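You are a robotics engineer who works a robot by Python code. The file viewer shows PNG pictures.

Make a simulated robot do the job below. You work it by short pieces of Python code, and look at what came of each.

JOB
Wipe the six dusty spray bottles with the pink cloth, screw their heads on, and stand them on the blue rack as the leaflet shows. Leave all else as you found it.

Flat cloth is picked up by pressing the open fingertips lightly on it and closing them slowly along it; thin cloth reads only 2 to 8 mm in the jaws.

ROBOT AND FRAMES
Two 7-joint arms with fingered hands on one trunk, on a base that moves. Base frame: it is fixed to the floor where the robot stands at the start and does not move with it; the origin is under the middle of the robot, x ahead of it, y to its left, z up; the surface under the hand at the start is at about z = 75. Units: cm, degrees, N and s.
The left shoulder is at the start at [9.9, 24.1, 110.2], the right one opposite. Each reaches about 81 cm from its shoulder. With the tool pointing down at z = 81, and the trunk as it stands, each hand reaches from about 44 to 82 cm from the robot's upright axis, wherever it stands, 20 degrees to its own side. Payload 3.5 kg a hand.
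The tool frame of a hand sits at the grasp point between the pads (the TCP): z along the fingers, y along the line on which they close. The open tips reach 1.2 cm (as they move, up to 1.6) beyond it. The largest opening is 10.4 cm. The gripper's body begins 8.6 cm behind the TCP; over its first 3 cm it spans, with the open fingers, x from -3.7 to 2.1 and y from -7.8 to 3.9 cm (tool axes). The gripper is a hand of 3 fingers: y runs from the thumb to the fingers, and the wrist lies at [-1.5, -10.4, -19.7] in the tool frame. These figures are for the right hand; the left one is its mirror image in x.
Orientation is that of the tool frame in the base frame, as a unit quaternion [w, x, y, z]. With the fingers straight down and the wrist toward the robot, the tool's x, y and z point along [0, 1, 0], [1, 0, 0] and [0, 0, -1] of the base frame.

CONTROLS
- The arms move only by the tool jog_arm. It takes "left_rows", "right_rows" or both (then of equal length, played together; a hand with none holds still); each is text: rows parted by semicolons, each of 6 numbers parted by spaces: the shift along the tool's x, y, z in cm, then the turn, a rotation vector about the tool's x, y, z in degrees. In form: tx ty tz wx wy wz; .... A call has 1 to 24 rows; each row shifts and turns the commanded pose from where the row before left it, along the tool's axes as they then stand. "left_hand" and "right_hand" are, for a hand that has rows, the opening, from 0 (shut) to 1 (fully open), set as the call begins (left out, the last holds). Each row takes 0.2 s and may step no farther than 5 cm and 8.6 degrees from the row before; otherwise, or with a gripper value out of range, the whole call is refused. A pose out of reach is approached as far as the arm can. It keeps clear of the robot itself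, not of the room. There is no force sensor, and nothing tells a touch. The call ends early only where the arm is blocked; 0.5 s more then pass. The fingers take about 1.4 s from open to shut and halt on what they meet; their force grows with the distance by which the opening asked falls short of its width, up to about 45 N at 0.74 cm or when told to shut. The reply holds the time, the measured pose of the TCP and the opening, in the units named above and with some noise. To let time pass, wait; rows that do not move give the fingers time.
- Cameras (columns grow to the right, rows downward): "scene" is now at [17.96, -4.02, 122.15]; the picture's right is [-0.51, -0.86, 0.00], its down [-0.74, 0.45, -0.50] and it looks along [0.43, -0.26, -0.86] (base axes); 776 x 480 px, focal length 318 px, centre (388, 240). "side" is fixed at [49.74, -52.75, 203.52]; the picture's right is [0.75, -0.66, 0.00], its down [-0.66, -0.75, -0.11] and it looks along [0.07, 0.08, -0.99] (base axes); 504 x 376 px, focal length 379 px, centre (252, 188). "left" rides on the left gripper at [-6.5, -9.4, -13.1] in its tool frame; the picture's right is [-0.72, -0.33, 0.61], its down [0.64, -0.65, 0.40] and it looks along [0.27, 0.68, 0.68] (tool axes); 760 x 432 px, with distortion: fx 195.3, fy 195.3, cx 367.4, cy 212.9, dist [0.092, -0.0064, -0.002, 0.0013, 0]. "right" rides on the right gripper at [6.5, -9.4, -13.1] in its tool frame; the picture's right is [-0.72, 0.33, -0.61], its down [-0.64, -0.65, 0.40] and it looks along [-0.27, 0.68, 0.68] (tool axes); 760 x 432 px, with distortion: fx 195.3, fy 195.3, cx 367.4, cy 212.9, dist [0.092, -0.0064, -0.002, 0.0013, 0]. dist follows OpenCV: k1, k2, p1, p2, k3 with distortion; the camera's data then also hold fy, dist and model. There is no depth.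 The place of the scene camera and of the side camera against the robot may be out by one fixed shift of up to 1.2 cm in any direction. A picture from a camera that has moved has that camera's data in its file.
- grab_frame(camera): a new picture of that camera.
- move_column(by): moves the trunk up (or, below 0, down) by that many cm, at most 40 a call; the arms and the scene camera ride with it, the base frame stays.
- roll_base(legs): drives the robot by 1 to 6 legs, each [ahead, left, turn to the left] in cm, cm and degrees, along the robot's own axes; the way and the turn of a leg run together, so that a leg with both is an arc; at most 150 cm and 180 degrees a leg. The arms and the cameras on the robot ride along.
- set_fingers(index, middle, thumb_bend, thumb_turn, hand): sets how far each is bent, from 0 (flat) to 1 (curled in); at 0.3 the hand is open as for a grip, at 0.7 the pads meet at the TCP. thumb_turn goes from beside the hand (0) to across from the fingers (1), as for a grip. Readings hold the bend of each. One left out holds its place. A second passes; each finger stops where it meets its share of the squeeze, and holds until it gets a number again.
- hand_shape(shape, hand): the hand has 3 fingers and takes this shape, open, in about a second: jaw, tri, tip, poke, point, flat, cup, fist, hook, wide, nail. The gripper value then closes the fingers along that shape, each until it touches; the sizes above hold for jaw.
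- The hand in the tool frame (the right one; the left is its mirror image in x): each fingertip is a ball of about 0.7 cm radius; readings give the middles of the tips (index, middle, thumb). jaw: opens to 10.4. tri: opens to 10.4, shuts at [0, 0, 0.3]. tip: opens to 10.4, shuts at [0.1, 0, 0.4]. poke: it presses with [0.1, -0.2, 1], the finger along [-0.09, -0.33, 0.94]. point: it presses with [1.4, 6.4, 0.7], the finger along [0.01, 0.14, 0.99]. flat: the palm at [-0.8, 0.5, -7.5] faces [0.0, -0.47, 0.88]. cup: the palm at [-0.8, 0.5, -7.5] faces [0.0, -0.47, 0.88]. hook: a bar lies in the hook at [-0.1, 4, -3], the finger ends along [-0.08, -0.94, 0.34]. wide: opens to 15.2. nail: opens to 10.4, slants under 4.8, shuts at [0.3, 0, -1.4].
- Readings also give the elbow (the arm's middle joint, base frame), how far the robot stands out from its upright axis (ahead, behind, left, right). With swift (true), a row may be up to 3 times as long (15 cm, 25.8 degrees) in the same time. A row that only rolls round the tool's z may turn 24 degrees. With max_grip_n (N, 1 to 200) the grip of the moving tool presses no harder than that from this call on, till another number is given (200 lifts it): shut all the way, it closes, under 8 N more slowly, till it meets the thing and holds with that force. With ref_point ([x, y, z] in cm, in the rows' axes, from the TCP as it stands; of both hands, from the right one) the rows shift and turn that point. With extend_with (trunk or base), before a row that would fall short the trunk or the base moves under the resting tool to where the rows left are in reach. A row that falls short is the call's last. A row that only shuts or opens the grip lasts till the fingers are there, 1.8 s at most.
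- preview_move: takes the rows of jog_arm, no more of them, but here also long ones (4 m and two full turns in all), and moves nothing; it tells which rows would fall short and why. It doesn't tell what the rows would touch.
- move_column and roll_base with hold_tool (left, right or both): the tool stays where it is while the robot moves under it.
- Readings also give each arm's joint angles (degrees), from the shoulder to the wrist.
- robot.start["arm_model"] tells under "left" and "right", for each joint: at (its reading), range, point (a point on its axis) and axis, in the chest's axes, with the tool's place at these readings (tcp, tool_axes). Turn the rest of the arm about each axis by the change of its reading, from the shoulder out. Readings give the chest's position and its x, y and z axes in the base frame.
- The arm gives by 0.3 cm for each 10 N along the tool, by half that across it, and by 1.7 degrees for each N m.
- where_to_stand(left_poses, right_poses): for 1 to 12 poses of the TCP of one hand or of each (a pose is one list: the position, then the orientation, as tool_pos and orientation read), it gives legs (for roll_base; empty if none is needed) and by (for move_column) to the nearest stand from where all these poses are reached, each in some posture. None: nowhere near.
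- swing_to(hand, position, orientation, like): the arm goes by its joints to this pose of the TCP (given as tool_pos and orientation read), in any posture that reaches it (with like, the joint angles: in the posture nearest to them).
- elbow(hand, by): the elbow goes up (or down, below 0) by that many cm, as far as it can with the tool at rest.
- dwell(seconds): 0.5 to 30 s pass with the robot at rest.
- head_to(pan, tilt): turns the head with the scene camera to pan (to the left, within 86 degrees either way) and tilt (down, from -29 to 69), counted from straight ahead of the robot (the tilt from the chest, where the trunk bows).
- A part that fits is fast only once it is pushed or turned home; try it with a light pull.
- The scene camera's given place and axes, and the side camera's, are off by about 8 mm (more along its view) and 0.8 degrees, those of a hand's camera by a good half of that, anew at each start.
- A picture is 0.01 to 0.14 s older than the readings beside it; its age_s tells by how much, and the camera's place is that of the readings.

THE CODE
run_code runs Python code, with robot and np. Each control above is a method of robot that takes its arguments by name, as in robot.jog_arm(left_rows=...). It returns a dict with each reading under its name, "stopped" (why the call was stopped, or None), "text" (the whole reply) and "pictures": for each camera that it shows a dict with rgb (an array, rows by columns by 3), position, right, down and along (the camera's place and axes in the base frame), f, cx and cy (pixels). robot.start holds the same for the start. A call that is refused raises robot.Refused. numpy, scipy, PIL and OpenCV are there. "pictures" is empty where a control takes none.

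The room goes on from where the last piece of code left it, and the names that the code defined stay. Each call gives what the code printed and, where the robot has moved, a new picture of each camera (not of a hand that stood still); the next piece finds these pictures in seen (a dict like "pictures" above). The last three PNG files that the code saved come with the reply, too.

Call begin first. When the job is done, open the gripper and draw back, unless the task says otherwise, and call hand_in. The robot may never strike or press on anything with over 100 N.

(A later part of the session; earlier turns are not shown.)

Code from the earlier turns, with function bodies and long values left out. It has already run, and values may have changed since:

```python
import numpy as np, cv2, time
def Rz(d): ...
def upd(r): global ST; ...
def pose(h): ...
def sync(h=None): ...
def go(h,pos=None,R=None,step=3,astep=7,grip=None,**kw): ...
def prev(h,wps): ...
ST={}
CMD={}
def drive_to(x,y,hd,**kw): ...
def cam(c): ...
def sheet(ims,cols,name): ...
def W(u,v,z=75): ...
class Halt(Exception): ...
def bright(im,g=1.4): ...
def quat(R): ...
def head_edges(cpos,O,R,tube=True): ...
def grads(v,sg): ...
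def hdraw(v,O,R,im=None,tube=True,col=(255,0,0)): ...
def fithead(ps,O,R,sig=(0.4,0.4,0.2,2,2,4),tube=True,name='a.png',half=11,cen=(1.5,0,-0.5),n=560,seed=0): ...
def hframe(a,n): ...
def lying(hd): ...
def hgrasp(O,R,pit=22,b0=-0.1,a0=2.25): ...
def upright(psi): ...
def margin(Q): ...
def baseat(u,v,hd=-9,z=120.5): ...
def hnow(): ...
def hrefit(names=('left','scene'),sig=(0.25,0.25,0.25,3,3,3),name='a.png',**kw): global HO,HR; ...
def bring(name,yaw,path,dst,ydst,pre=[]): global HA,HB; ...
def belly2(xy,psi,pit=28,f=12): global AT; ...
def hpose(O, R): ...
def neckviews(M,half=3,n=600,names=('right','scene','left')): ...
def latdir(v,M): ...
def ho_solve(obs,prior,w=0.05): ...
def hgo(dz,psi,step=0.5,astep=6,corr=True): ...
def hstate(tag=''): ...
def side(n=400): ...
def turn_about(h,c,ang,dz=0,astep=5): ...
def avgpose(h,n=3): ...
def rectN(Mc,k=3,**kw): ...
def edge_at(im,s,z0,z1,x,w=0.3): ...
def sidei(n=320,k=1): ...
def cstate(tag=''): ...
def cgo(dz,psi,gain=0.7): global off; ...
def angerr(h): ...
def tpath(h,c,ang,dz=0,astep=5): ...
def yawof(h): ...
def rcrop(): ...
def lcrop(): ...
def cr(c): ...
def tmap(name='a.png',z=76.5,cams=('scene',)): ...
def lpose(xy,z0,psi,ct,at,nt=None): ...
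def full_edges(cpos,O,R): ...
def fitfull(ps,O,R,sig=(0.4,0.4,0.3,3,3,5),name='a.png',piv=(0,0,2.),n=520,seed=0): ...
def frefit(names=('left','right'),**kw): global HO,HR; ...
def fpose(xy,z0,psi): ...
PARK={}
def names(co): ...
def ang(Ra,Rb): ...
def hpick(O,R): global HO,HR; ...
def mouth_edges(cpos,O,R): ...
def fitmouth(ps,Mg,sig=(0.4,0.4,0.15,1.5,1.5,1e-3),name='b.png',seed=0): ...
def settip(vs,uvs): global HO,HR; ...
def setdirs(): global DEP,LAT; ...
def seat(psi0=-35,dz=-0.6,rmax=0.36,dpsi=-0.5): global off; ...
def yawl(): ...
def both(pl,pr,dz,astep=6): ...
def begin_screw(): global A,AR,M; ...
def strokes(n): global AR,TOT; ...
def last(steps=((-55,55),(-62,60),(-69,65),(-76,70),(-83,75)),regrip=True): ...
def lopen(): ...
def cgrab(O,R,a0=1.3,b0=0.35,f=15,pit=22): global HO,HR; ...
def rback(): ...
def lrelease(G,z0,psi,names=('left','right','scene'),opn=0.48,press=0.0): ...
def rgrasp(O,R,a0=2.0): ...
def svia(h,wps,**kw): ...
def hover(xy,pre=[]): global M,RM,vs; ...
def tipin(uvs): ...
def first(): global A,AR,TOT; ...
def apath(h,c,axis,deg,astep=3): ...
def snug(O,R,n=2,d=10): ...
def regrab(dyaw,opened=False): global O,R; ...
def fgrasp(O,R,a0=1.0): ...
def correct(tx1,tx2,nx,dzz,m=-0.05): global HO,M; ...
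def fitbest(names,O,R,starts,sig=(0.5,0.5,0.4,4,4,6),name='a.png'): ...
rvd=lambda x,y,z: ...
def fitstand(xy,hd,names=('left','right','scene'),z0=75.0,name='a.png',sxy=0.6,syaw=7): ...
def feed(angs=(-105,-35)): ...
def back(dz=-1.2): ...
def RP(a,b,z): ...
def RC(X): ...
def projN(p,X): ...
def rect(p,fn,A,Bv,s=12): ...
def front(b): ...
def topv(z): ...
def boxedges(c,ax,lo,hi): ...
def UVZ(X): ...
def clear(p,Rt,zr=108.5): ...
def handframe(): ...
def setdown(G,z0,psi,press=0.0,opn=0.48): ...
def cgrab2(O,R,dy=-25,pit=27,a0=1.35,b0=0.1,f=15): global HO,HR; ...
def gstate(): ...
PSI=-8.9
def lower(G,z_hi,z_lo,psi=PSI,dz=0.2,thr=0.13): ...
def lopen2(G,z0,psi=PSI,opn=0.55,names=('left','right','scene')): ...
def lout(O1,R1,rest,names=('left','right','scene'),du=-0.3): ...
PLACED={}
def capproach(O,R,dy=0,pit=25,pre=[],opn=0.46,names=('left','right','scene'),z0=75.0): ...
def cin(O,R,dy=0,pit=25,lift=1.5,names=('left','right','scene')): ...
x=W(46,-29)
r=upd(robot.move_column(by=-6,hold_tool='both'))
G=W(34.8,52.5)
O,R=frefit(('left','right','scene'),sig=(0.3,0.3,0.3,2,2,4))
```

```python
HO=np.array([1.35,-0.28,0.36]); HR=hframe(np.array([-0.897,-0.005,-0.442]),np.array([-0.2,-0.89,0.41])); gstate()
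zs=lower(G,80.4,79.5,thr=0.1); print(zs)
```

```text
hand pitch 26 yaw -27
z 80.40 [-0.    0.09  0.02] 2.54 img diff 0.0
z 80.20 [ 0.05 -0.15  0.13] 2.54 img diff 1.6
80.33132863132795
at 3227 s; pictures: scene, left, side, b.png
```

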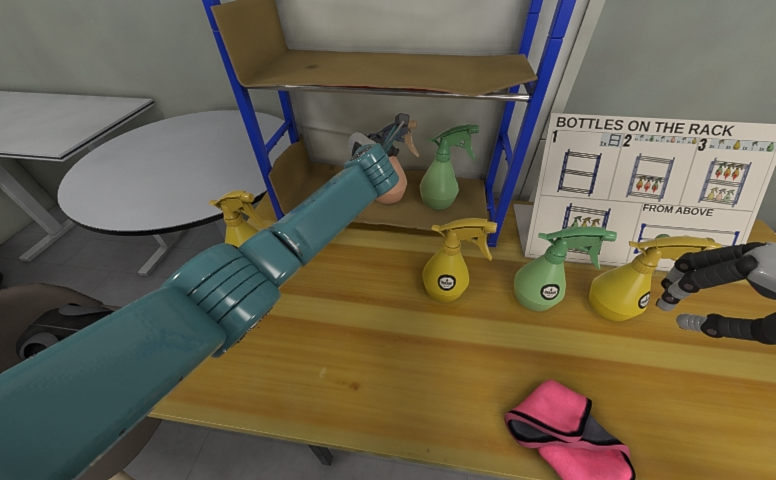

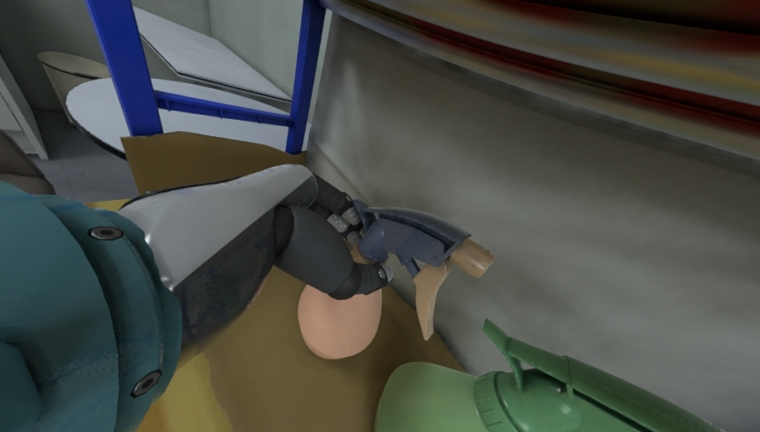

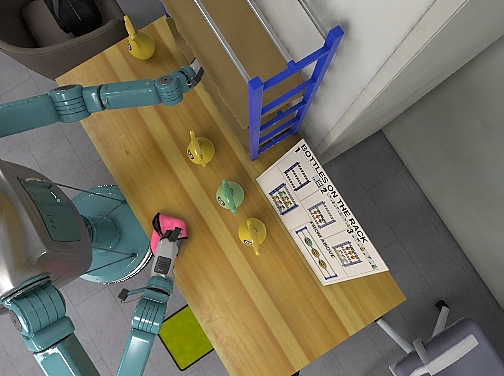

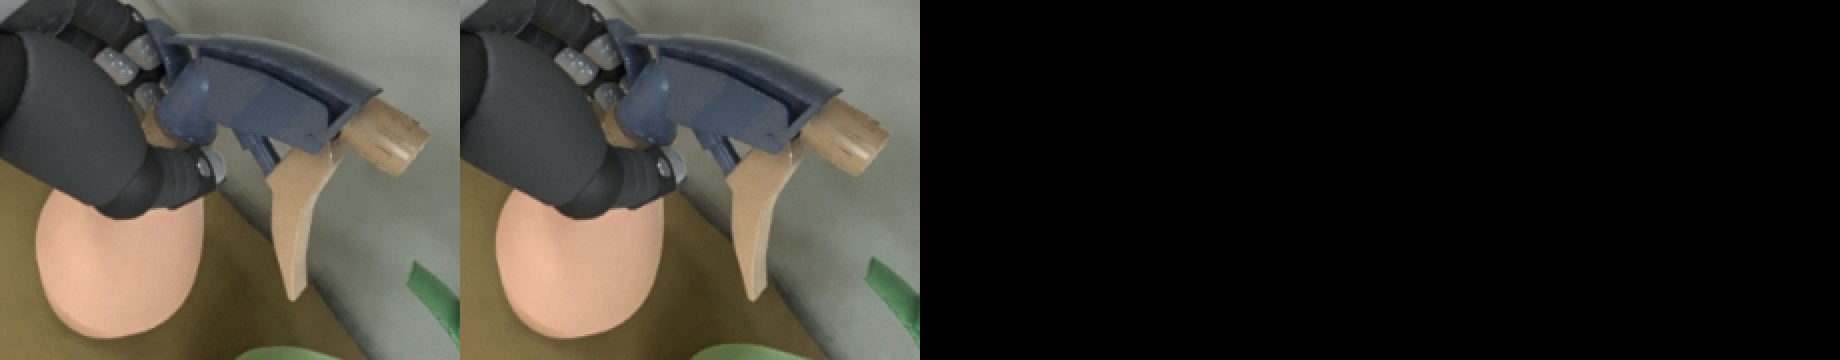

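```python
def lower(G,z_hi,z_lo,psi=PSI,dz=0.2,thr=0.25):
    sync('left'); go('left',*fpose(G,z_hi,psi),step=0.5,astep=3)
    ims=[]; z=z_hi
    while True:
        e=pose('left')[0]-CMD['left'][0]
        im=cam('left')['rgb'][190:370,280:510]; ims.append(bright(im,1.3).repeat(2,0).repeat(2,1))
        print('z %.2f'%z,np.round(e,2),ST['left_finger_gap'],'img diff %.1f'%np.abs(ims[-1][20:200,150:400].astype(float)-ims[0][20:200,150:400]).mean())
        if e[2]>thr or z<=z_lo+1e-6: break
        z-=dz; go('left',*fpose(G,z,psi),step=0.25)
    sheet(ims,4,'b.png'); return z+e[2]
zs=lower(G,80.2,79.4); print(zs)
```

```text
z 80.20 [ 0.04  0.16 -0.1 ] 2.54 img diff 0.0
z 80.00 [ 0.12  0.33 -0.07] 2.53 img diff 7.0
z 79.80 [-0.05 -0.01  0.04] 2.53 img diff 11.5
z 79.60 [0.03 0.09 0.2 ] 2.53 img diff 8.8
z 79.40 [0.04 0.06 0.38] 2.54 img diff 14.4
79.78132863132795
at 3230 s; pictures: scene, left, side, b.png
```

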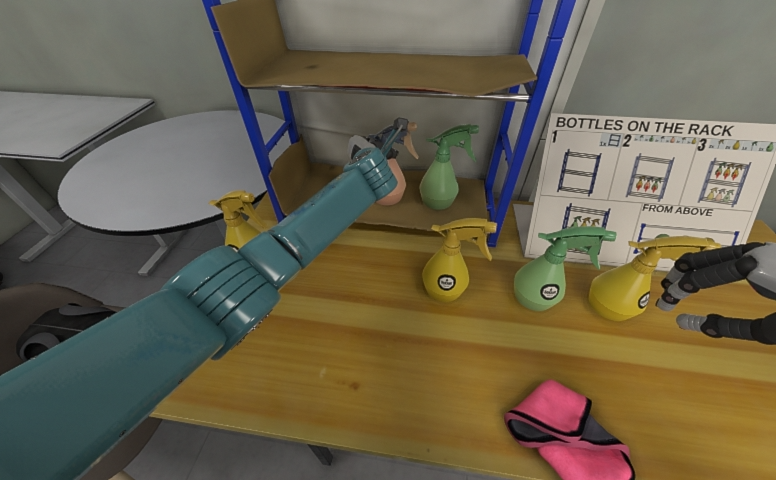

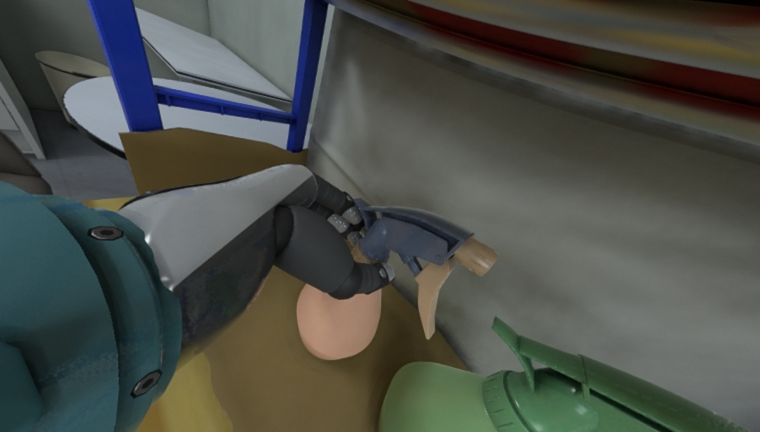

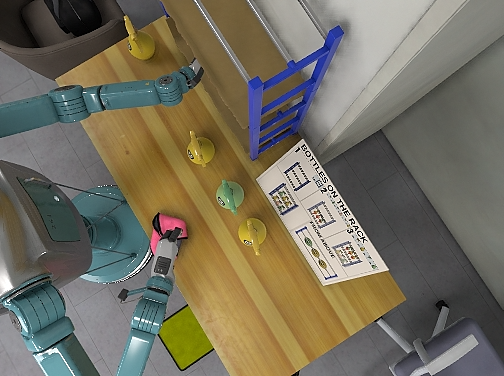

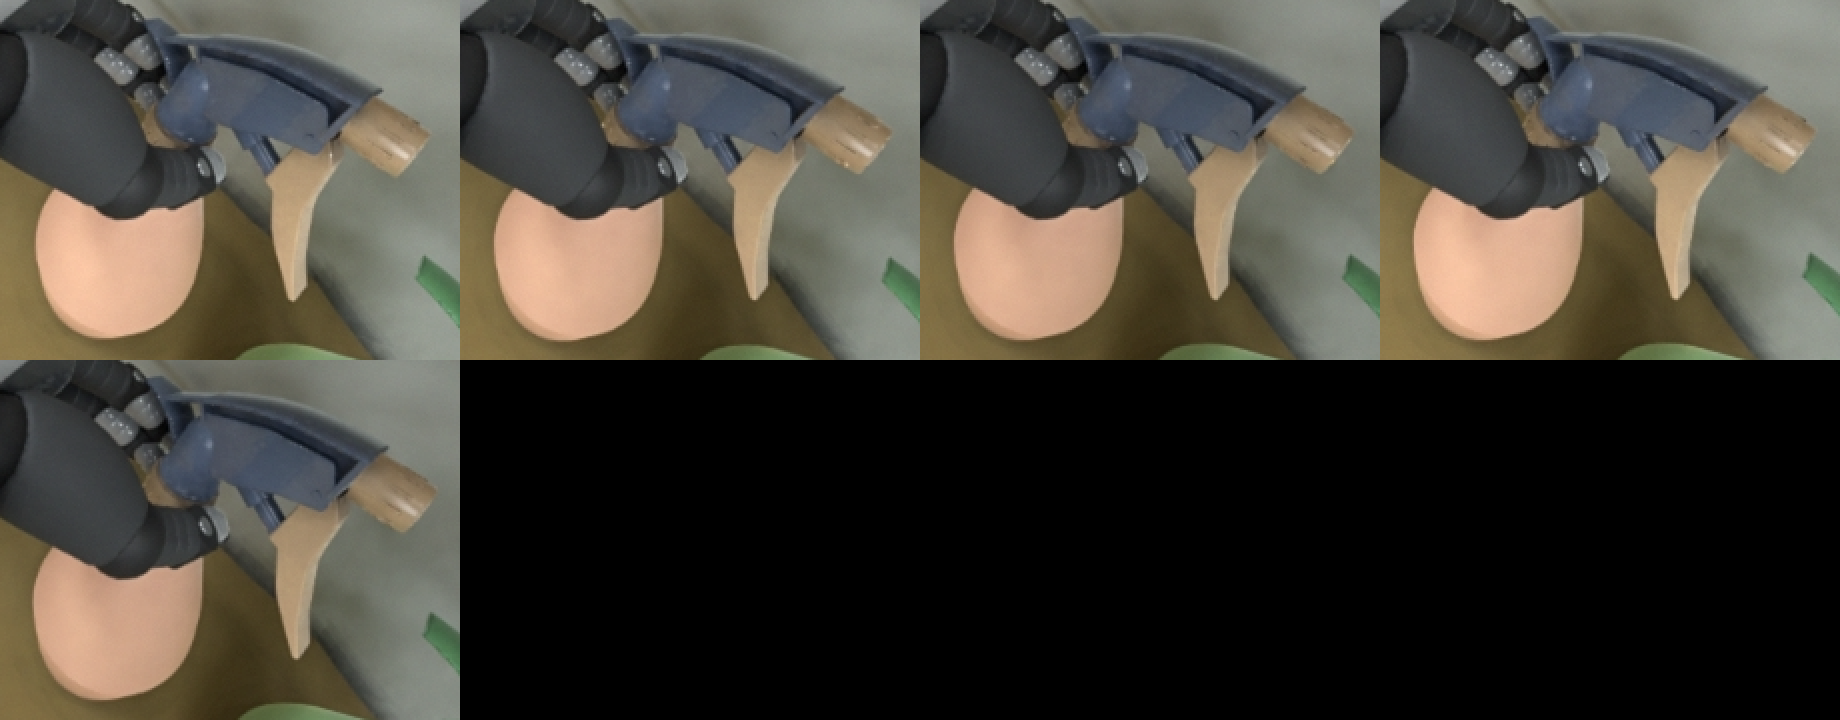

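```python
O1,R1=lopen2(G,79.8)
```

```text
base [ 78.16 -10.75  79.83] [34.74 52.56] tilt [0.3 0.2] nozzle hd -101 score 0.462
tips [[-3.   2.4  1.4]
 [-3.4  1.7 -0.1]
 [ 3.3 -1.   1. ]]
at 3233 s; pictures: scene, left, side, b.png
```

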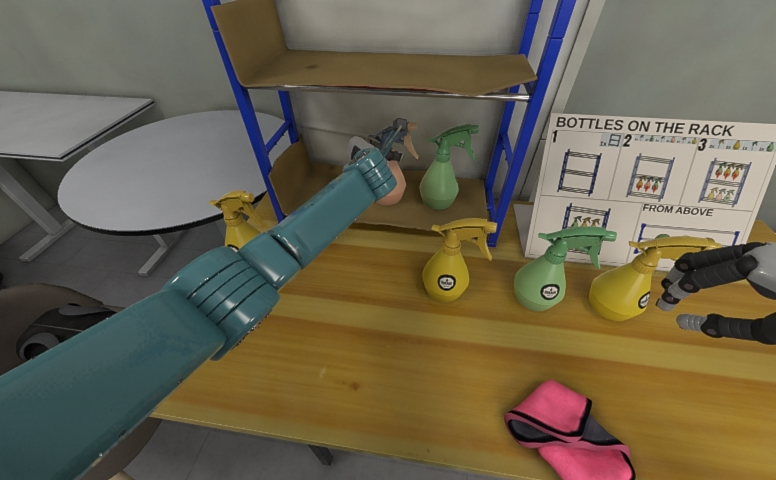

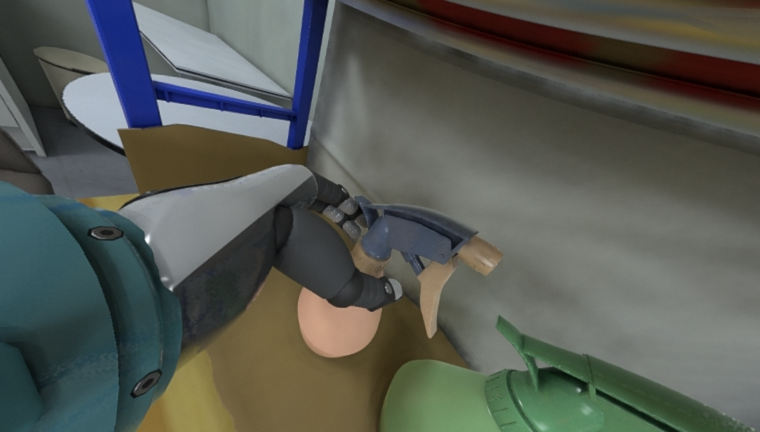

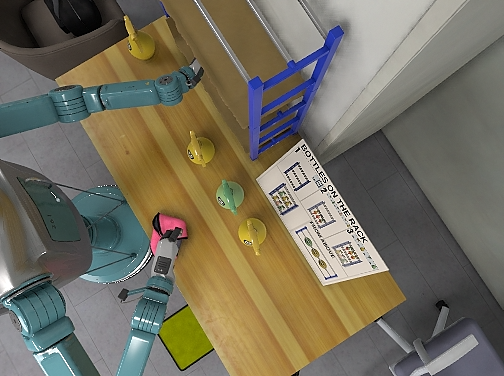

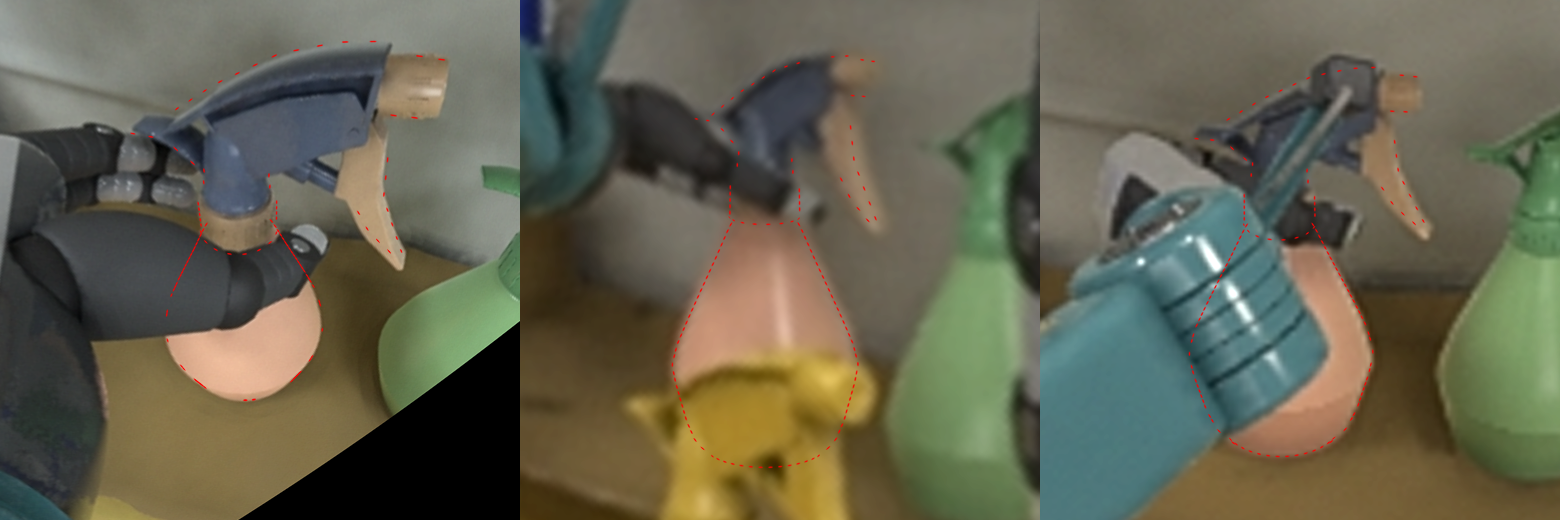

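```python
PLACED['P']=lout(O1,R1,[(0,-4,1.5),(-3,-12,3)])
r=upd(robot.move_column(by=6,hold_tool='both')); print(r['stopped'],ST['chest position'],ST['left_elbow']); sync()
O,R=PARK['Y2']
O,R=fitstand(O[:2],-107,names=('scene','left','right'),name=None)
O,R=capproach(O,R,-22,pre=[(W(22,24,96),CMD['left'][1]),(W(10,20,94),CMD['left'][1])])
```

```text
base [ 78.23 -10.72  79.74] [34.69 52.63] tilt [-0.  -0.4] nozzle hd -102 score 0.502
base [ 78.23 -10.65  79.73] [34.63 52.62] tilt [ 0.2 -0.4] nozzle hd -101 score 0.587
None [0.26, -10.01, 119.87] [24.47, 18.78, 96.33]
base [62.09 19.78 75.  ] [ 7.06 31.97] tilt [ 0.  -0.1] nozzle hd -107 score 0.452
base [62.11 19.82 74.99] [ 7.02 31.98] tilt [-0.  -0.2] nozzle hd -107 score 0.454
[2.6, 51.7, -12.8, 101.3, -13.5, -28.8, 143.0] elbow [ -1.37 -21.4 ] 100.69
base [62.01 19.61 74.99] [ 7.24 31.91] tilt [-0.   0.1] nozzle hd -107 score 0.564
base [62.   19.62 74.98] [ 7.23 31.9 ] tilt [-0.  0.] nozzle hd -107 score 0.565
at 3244 s; pictures: scene, left, side, a.png, b.png
```

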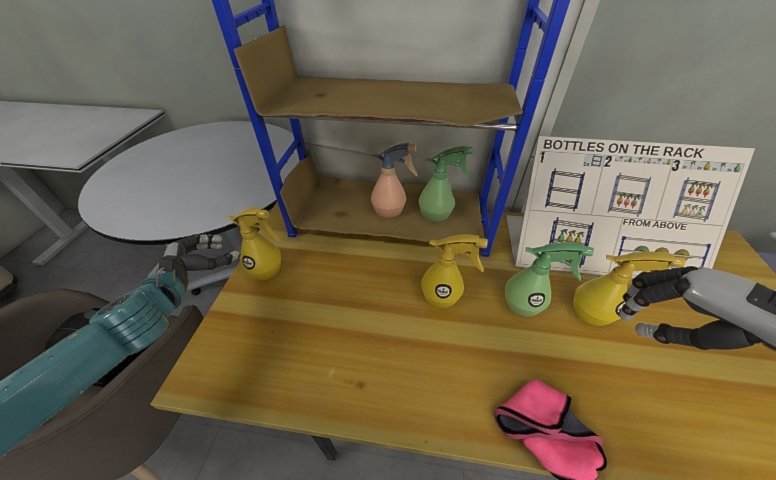

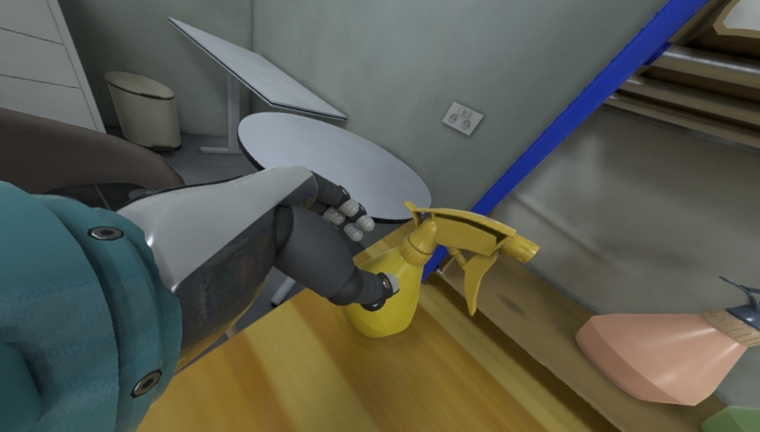

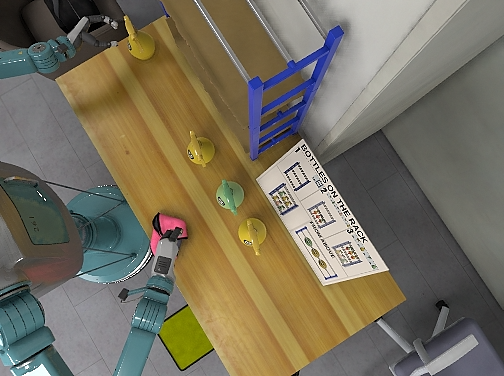

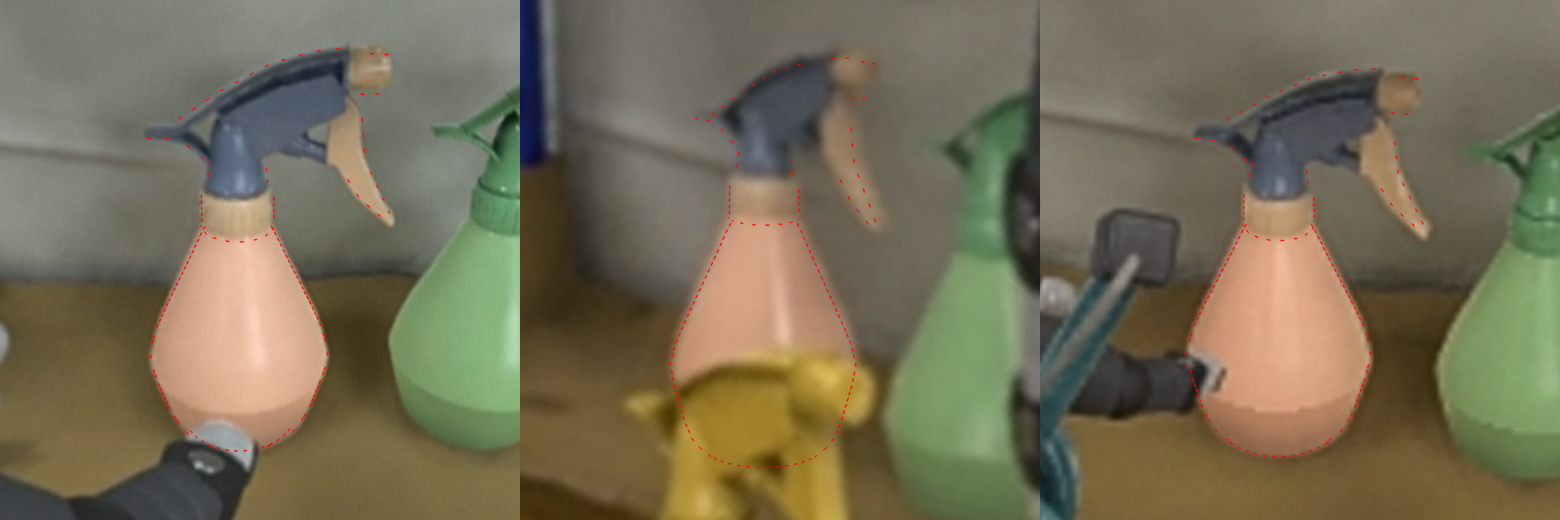

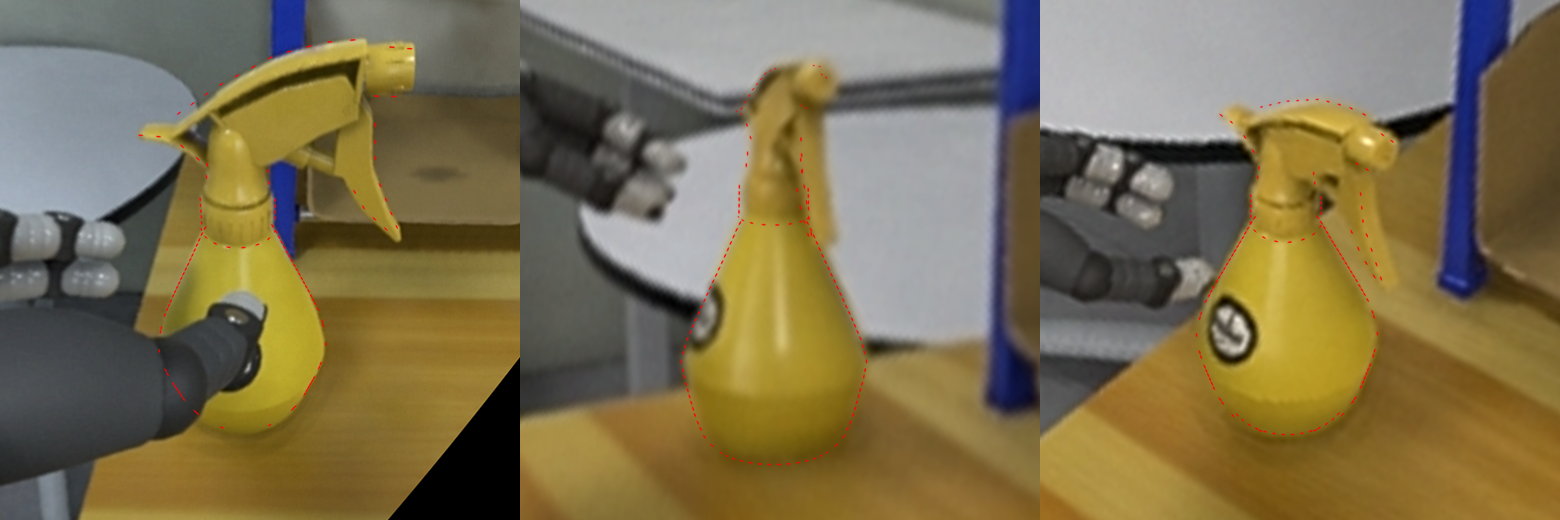

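```python
O,R=cin(O,R,-21)
sync('left')
svia('left',[fpose(W(12,31.5),79,-15),fpose(W(21,33),82.5,-11),fpose(W(21.5,40),82.5,PSI)],step=2.2,astep=5)
r=upd(robot.move_column(by=-6,hold_tool='both')); print(r['stopped'],ST['chest position'],ST['left_elbow']); sync()
O,R=frefit(('left','right','scene'),sig=(0.3,0.3,0.3,2,2,4),name='b.png'); gstate()
G=W(22.4,52.5)
print(clear(*fpose(G,81.0,PSI)))
```

```text
collar grip 2.65 [[-0.63, 1.91, 0.4], [1.13, 2.1, 0.36], [0.02, -2.19, 0.32]]
base [61.63 19.12 76.48] [ 7.79 31.62] tilt [0.7 1.4] nozzle hd -107 score 0.550
HO [ 1.4  -0.24  0.59] a [-0.9   0.02 -0.43] n [-0.18 -0.93  0.32]
hand pitch 25 yaw -21
2.61 elbow [15.69, 33.99, 99.86]
None [1.83, -10.35, 114.22] [27.04, 21.49, 92.17]
base [67.61  4.16 82.63] [21.64 39.84] tilt [ 1.1 -0.1] nozzle hd -97 score 0.570
HO [ 1.3  -0.31  0.59] a [-0.91  0.03 -0.41] n [-0.19 -0.92  0.35]
hand pitch 24 yaw -22
cam rod 3.2 card 2.5 post 29.6 top 108.0 lens [ 27.5  40.2 105.2] wrist [ 24.6  31.3 100.6]
at 3254 s; pictures: scene, left, side, a.png, b.png
```

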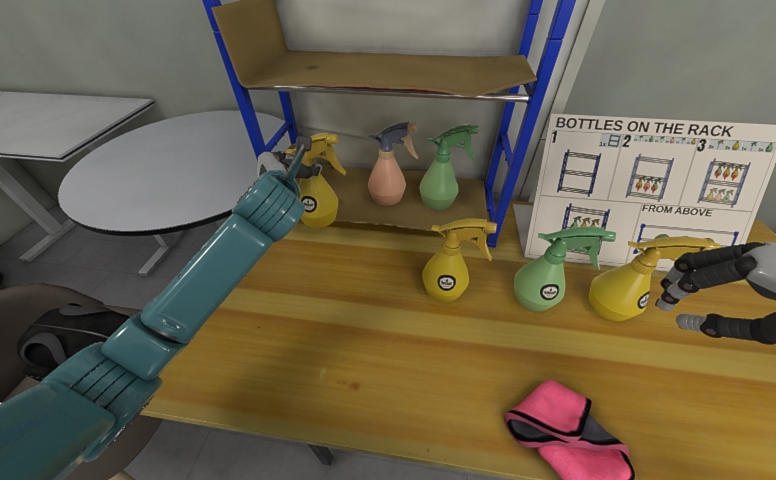

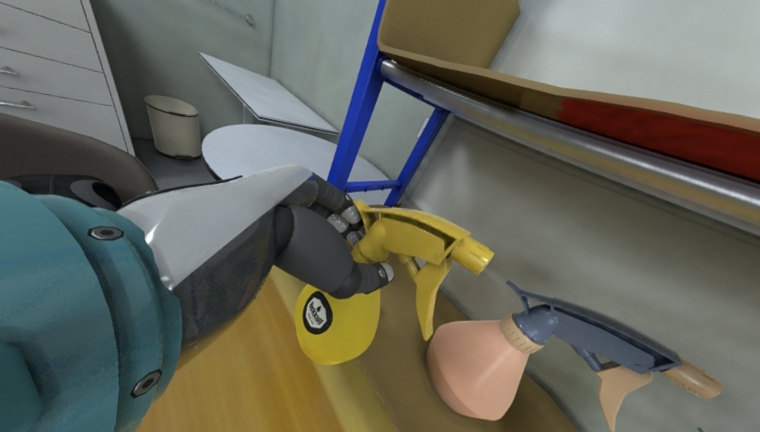

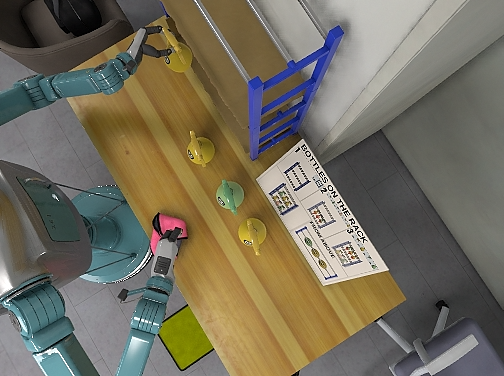

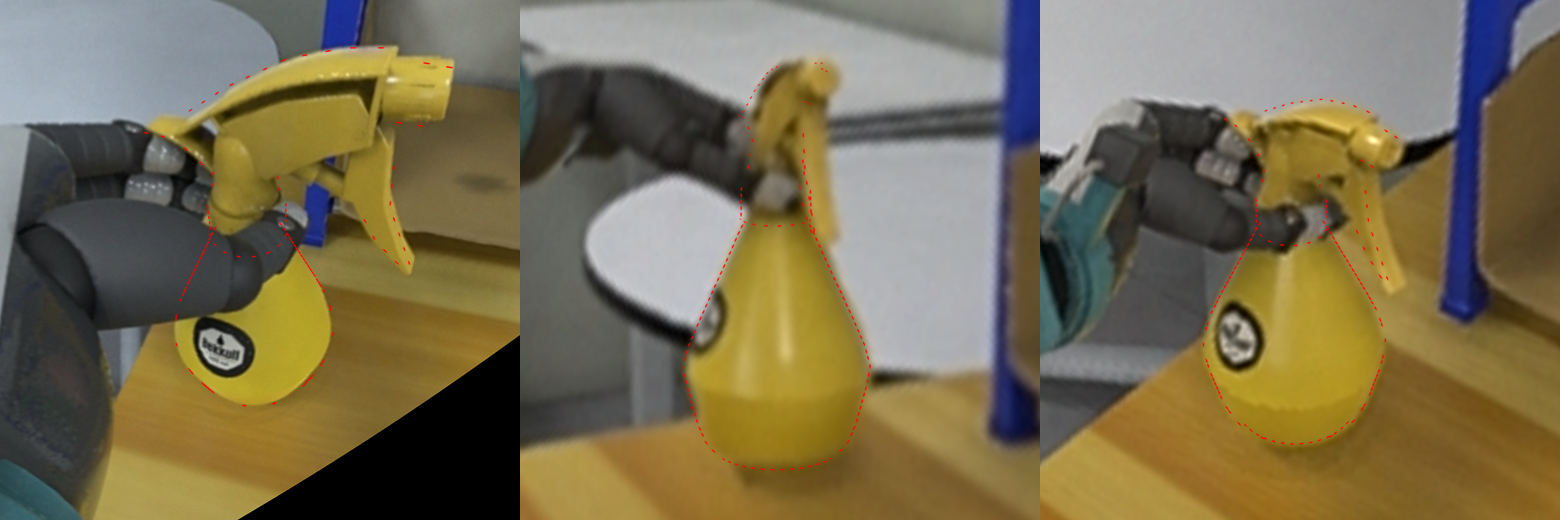

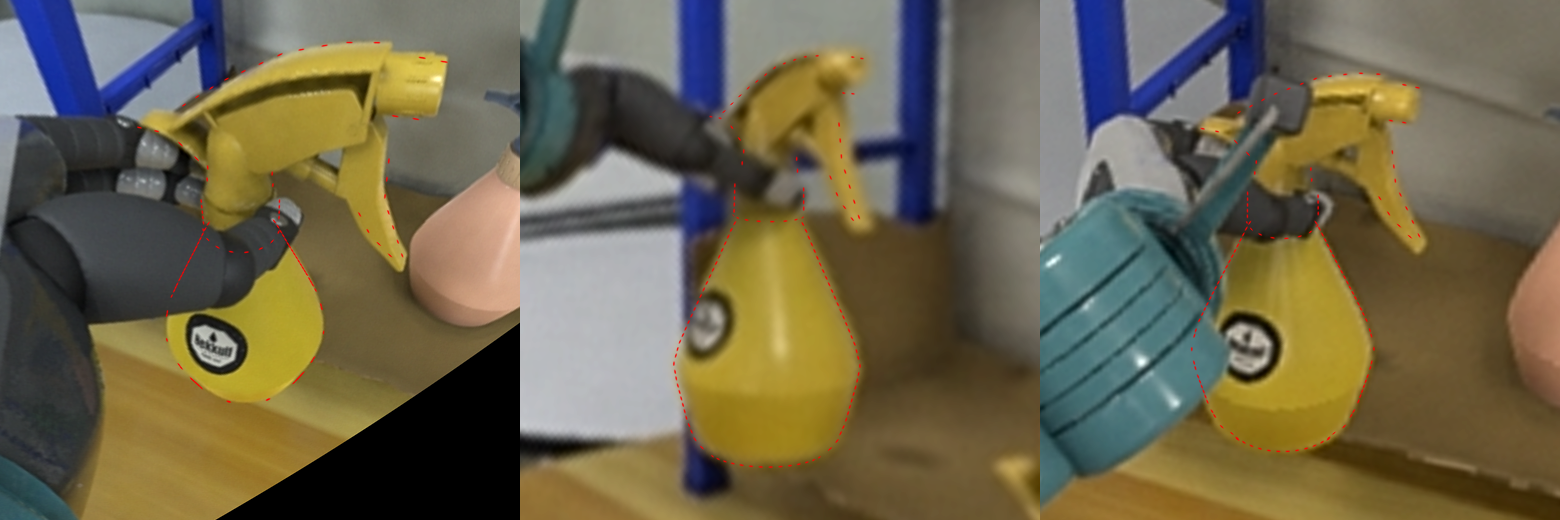

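```python
svia('left',[fpose(W(21.8,48),82,PSI),fpose(G,81.0,PSI)],step=1.5,astep=4)
print(ST['left_joint angles'],ST['left_elbow'],ST['left_finger_gap'],pose('left')[0]-CMD['left'][0],clear(*pose('left')))
zs=lower(G,80.2,79.4,thr=0.2); print(zs)
if zs<79.5 or zs>80.2: raise Halt('height')
O1,R1=lopen2(G,79.8)
```

```text
[63.9, 12.2, -32.2, 56.2, -18.4, -45.6, 127.0] [33.65, 14.2, 97.6] 2.62 [ 0.13  0.26 -0.05] cam rod 3.0 card 2.4 post 29.7 top 108.0 lens [ 27.3  40.4 105.2] wrist [ 24.4  31.5 100.6]
z 80.20 [ 0.05 -0.11  0.14] 2.62 img diff 0.0
z 80.00 [-0.   -0.16  0.18] 2.62 img diff 3.3
z 79.80 [-0.04 -0.16  0.18] 2.62 img diff 8.1
z 79.60 [-0.08 -0.14  0.28] 2.65 img diff 10.1
79.88308303354464
base [79.69  1.23 79.92] [22.66 52.22] tilt [0.7 0. ] nozzle hd -99 score 0.520
tips [[-3.1  2.2  1.9]
 [-3.6  1.5  0.2]
 [ 3.2 -0.9  1.1]]
at 3262 s; pictures: scene, left, side, b.png
```

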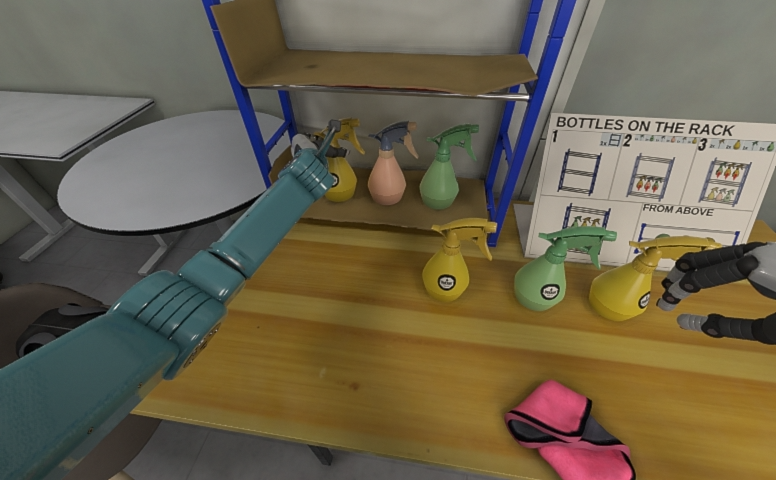

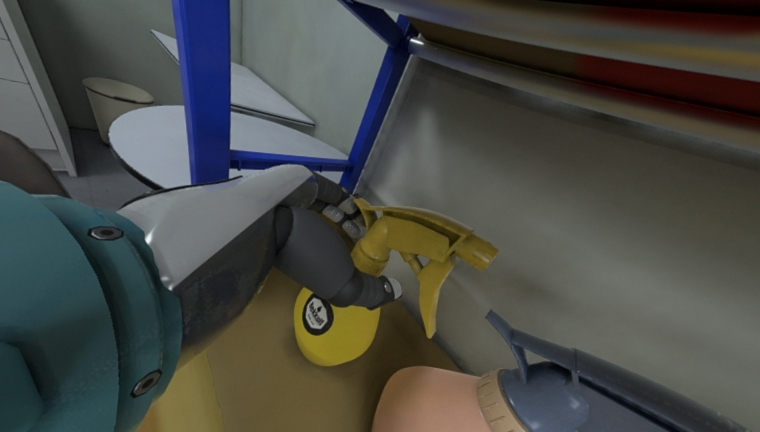

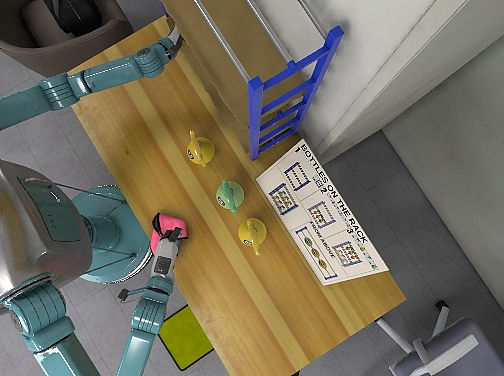

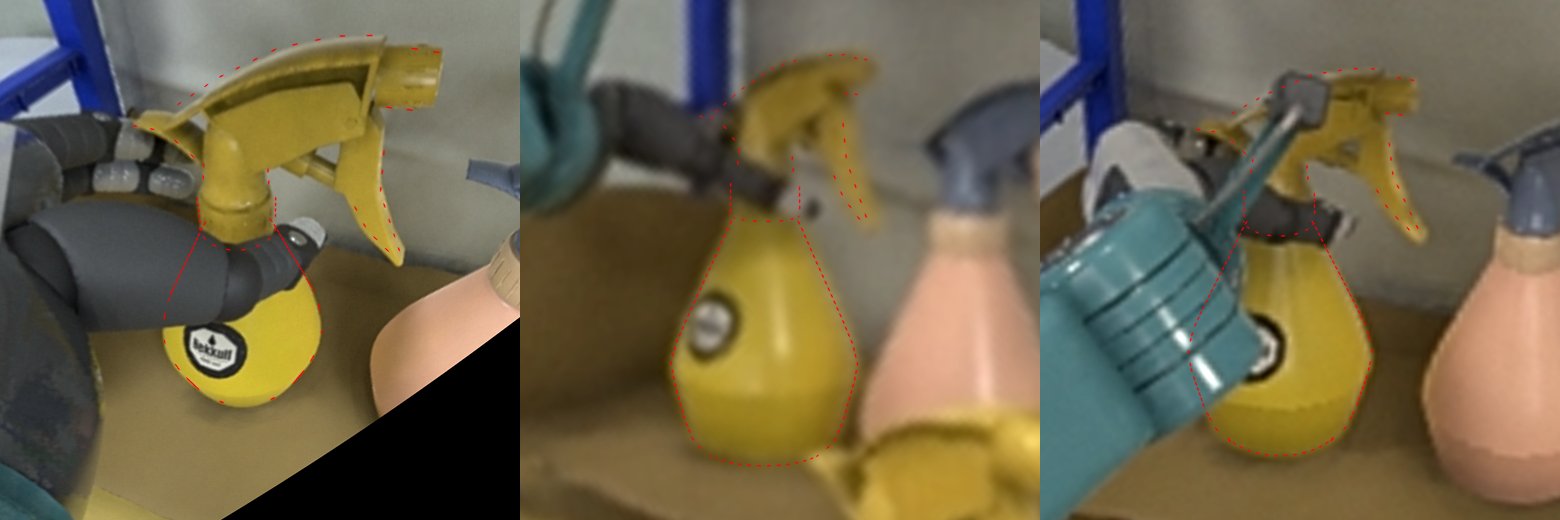

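```python
PLACED['Y2']=lout(O1,R1,[(1,-4,1.5),(4,-14,3)])
r=upd(robot.move_column(by=6,hold_tool='both')); print(r['stopped'],ST['chest position'],ST['left_elbow']); sync()
svia('left',[(W(31,22,93),CMD['left'][1])],step=3)
x=W(58,-32); drive_to(x[0],x[1],-8.9)
O,R=PARK['Y1']
O,R=capproach(O,Rz(-105),-21)
```

```text
base [79.73  1.27 79.79] [22.61 52.26] tilt [ 0.2 -0.3] nozzle hd -98 score 0.552
base [79.66  1.32 79.79] [22.58 52.18] tilt [ 0.3 -0.3] nozzle hd -98 score 0.598
None [0.2, -9.91, 119.67] [20.9, 21.56, 94.72]
base [-8.89, -20.39, -8.7] None
[21.9, 14.2, -45.5, 103.3, -42.0, -67.8, 140.8] elbow [ 28.61 -15.87] 91.47
base [ 53.69 -22.05  74.97] [49.68 30.14] tilt [-0.1 -0.3] nozzle hd -108 score 0.556
base [ 53.74 -22.02  74.95] [49.65 30.18] tilt [-0.2 -0.4] nozzle hd -108 score 0.561
at 3273 s; pictures: scene, right, left, side, a.png, b.png
```

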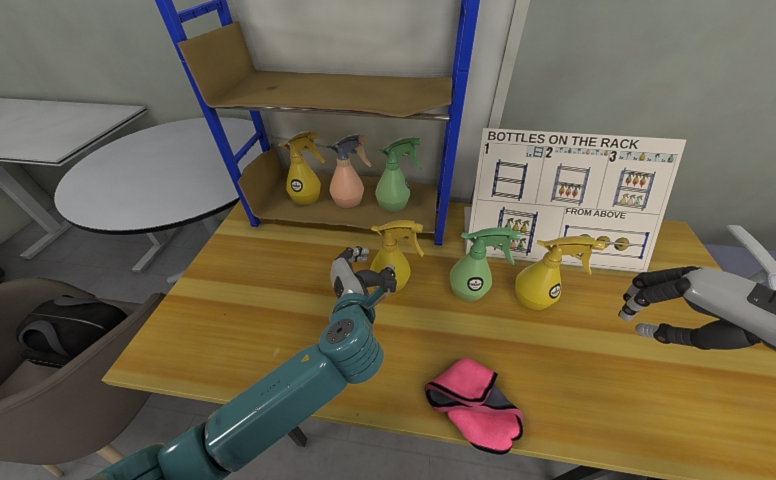

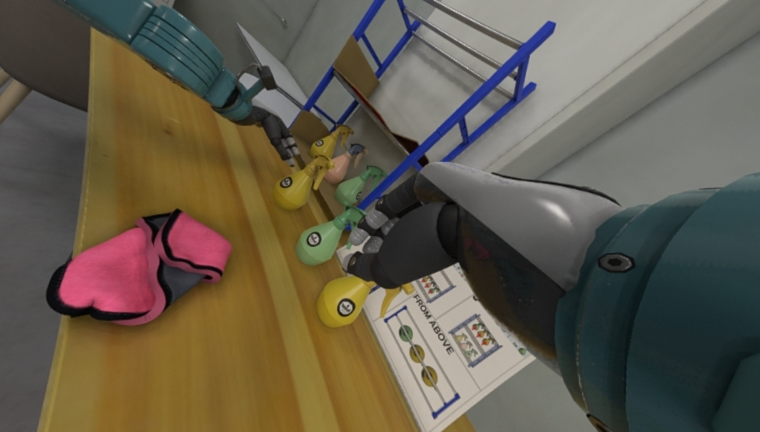

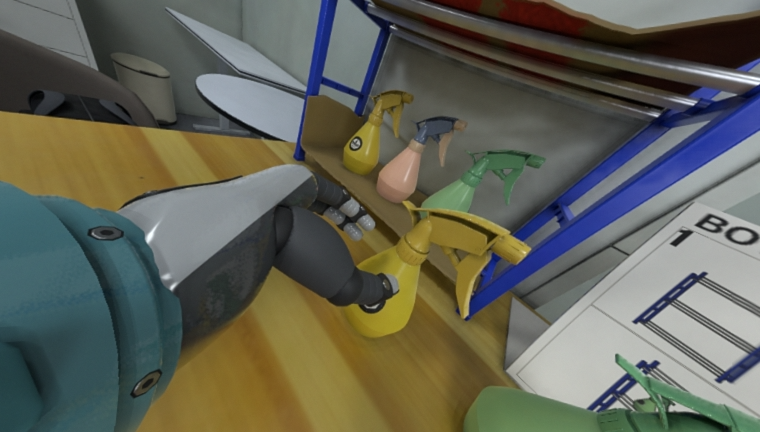

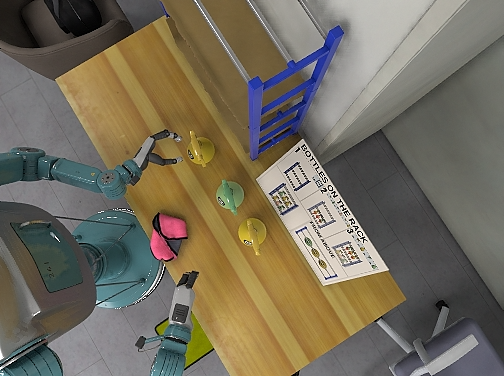

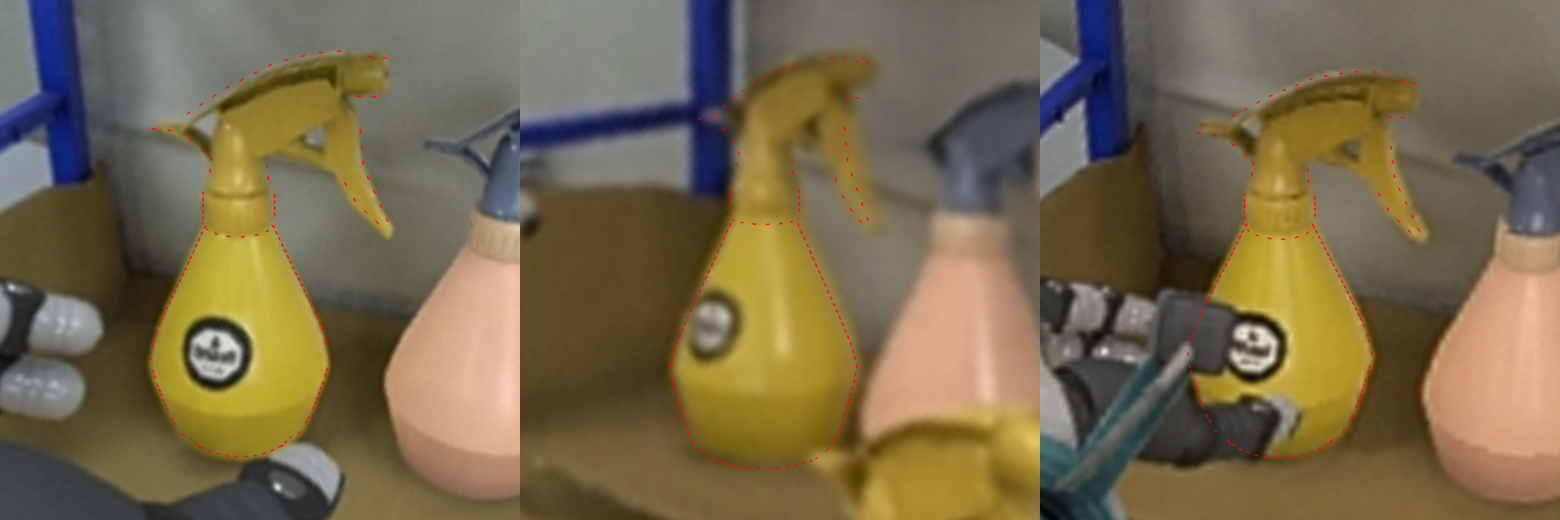

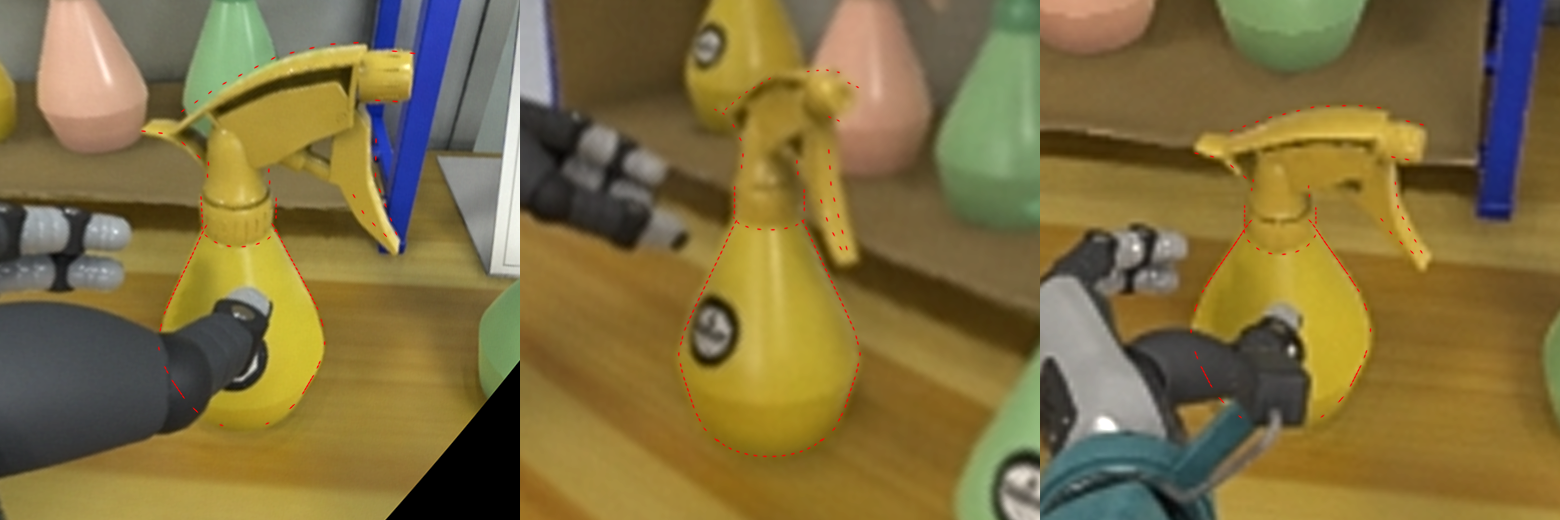

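```python
O,R=cin(O,R,-21)
sync('left')
svia('left',[fpose(W(48,30),86,-12)],step=2.5,astep=5)
x=W(58,-29); drive_to(x[0],x[1],-8.9)
ZM=109.7
G=W(47.1,52.5)
path=[fpose(W(47,32),100,PSI),fpose(W(47,33),113,PSI),fpose(W(47,40),113,PSI),fpose(W(47,48),112.2,PSI),fpose(G,111.0,PSI),fpose(G,109.4,PSI),fpose(W(47,54.5),110,PSI)]
print(prev('left',path))
for w in path: print(clear(*w,zr=138.5))
```

```text
collar grip 2.88 [[-0.62, 1.97, 0.35], [1.13, 2.19, 0.26], [-0.03, -2.08, 0.34]]
base [ 53.46 -22.16  76.4 ] [49.83 29.93] tilt [0.1 0.8] nozzle hd -106 score 0.506
HO [ 1.48 -0.08  0.55] a [-0.9   0.   -0.43] n [-0.17 -0.92  0.35]
hand pitch 25 yaw -23
2.73 elbow [15.75, 3.26, 93.19]
base [-5.98, -21.33, -8.6] None
left hand would fall short: row 7 (row 7: the arm is stretched; short by 0.4 cm and 0.0 degrees; the last pose is in reach with the trunk moved by -5.0 cm; with extend_with the robot looks for a place from which the rows are in reach)
left fingertips at the last pose, as now bent (base frame): [[79.9, -21.9, 123.7], [79.3, -21.3, 122.2], [77.5, -25.1, 123.2]]
cam rod 25.8 card 99.0 post 23.5 top 127.6 lens [ 52.1  20.2 124.8] wrist [ 49.4  11.1 120.4]
cam rod 21.7 card 99.0 post 22.5 top 140.6 lens [ 52.1  21.2 137.8] wrist [ 49.4  12.1 133.4]
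cam rod 14.7 card 99.0 post 15.9 top 140.6 lens [ 52.1  28.2 137.8] wrist [ 49.4  19.1 133.4]
cam rod 6.7 card 99.0 post 8.9 top 139.8 lens [ 52.1  36.2 137. ] wrist [ 49.4  27.1 132.6]
cam rod 2.5 card 99.0 post 6.1 top 138.6 lens [ 52.2  40.7 135.8] wrist [ 49.5  31.6 131.4]
cam rod 3.5 card 99.0 post 6.1 top 137.0 lens [ 52.2  40.7 134.2] wrist [ 49.5  31.6 129.8]
cam rod 1.8 card 99.0 post 5.1 top 137.6 lens [ 52.1  42.7 134.8] wrist [ 49.4  33.6 130.4]
at 3282 s; pictures: scene, right, left, side, a.png
```

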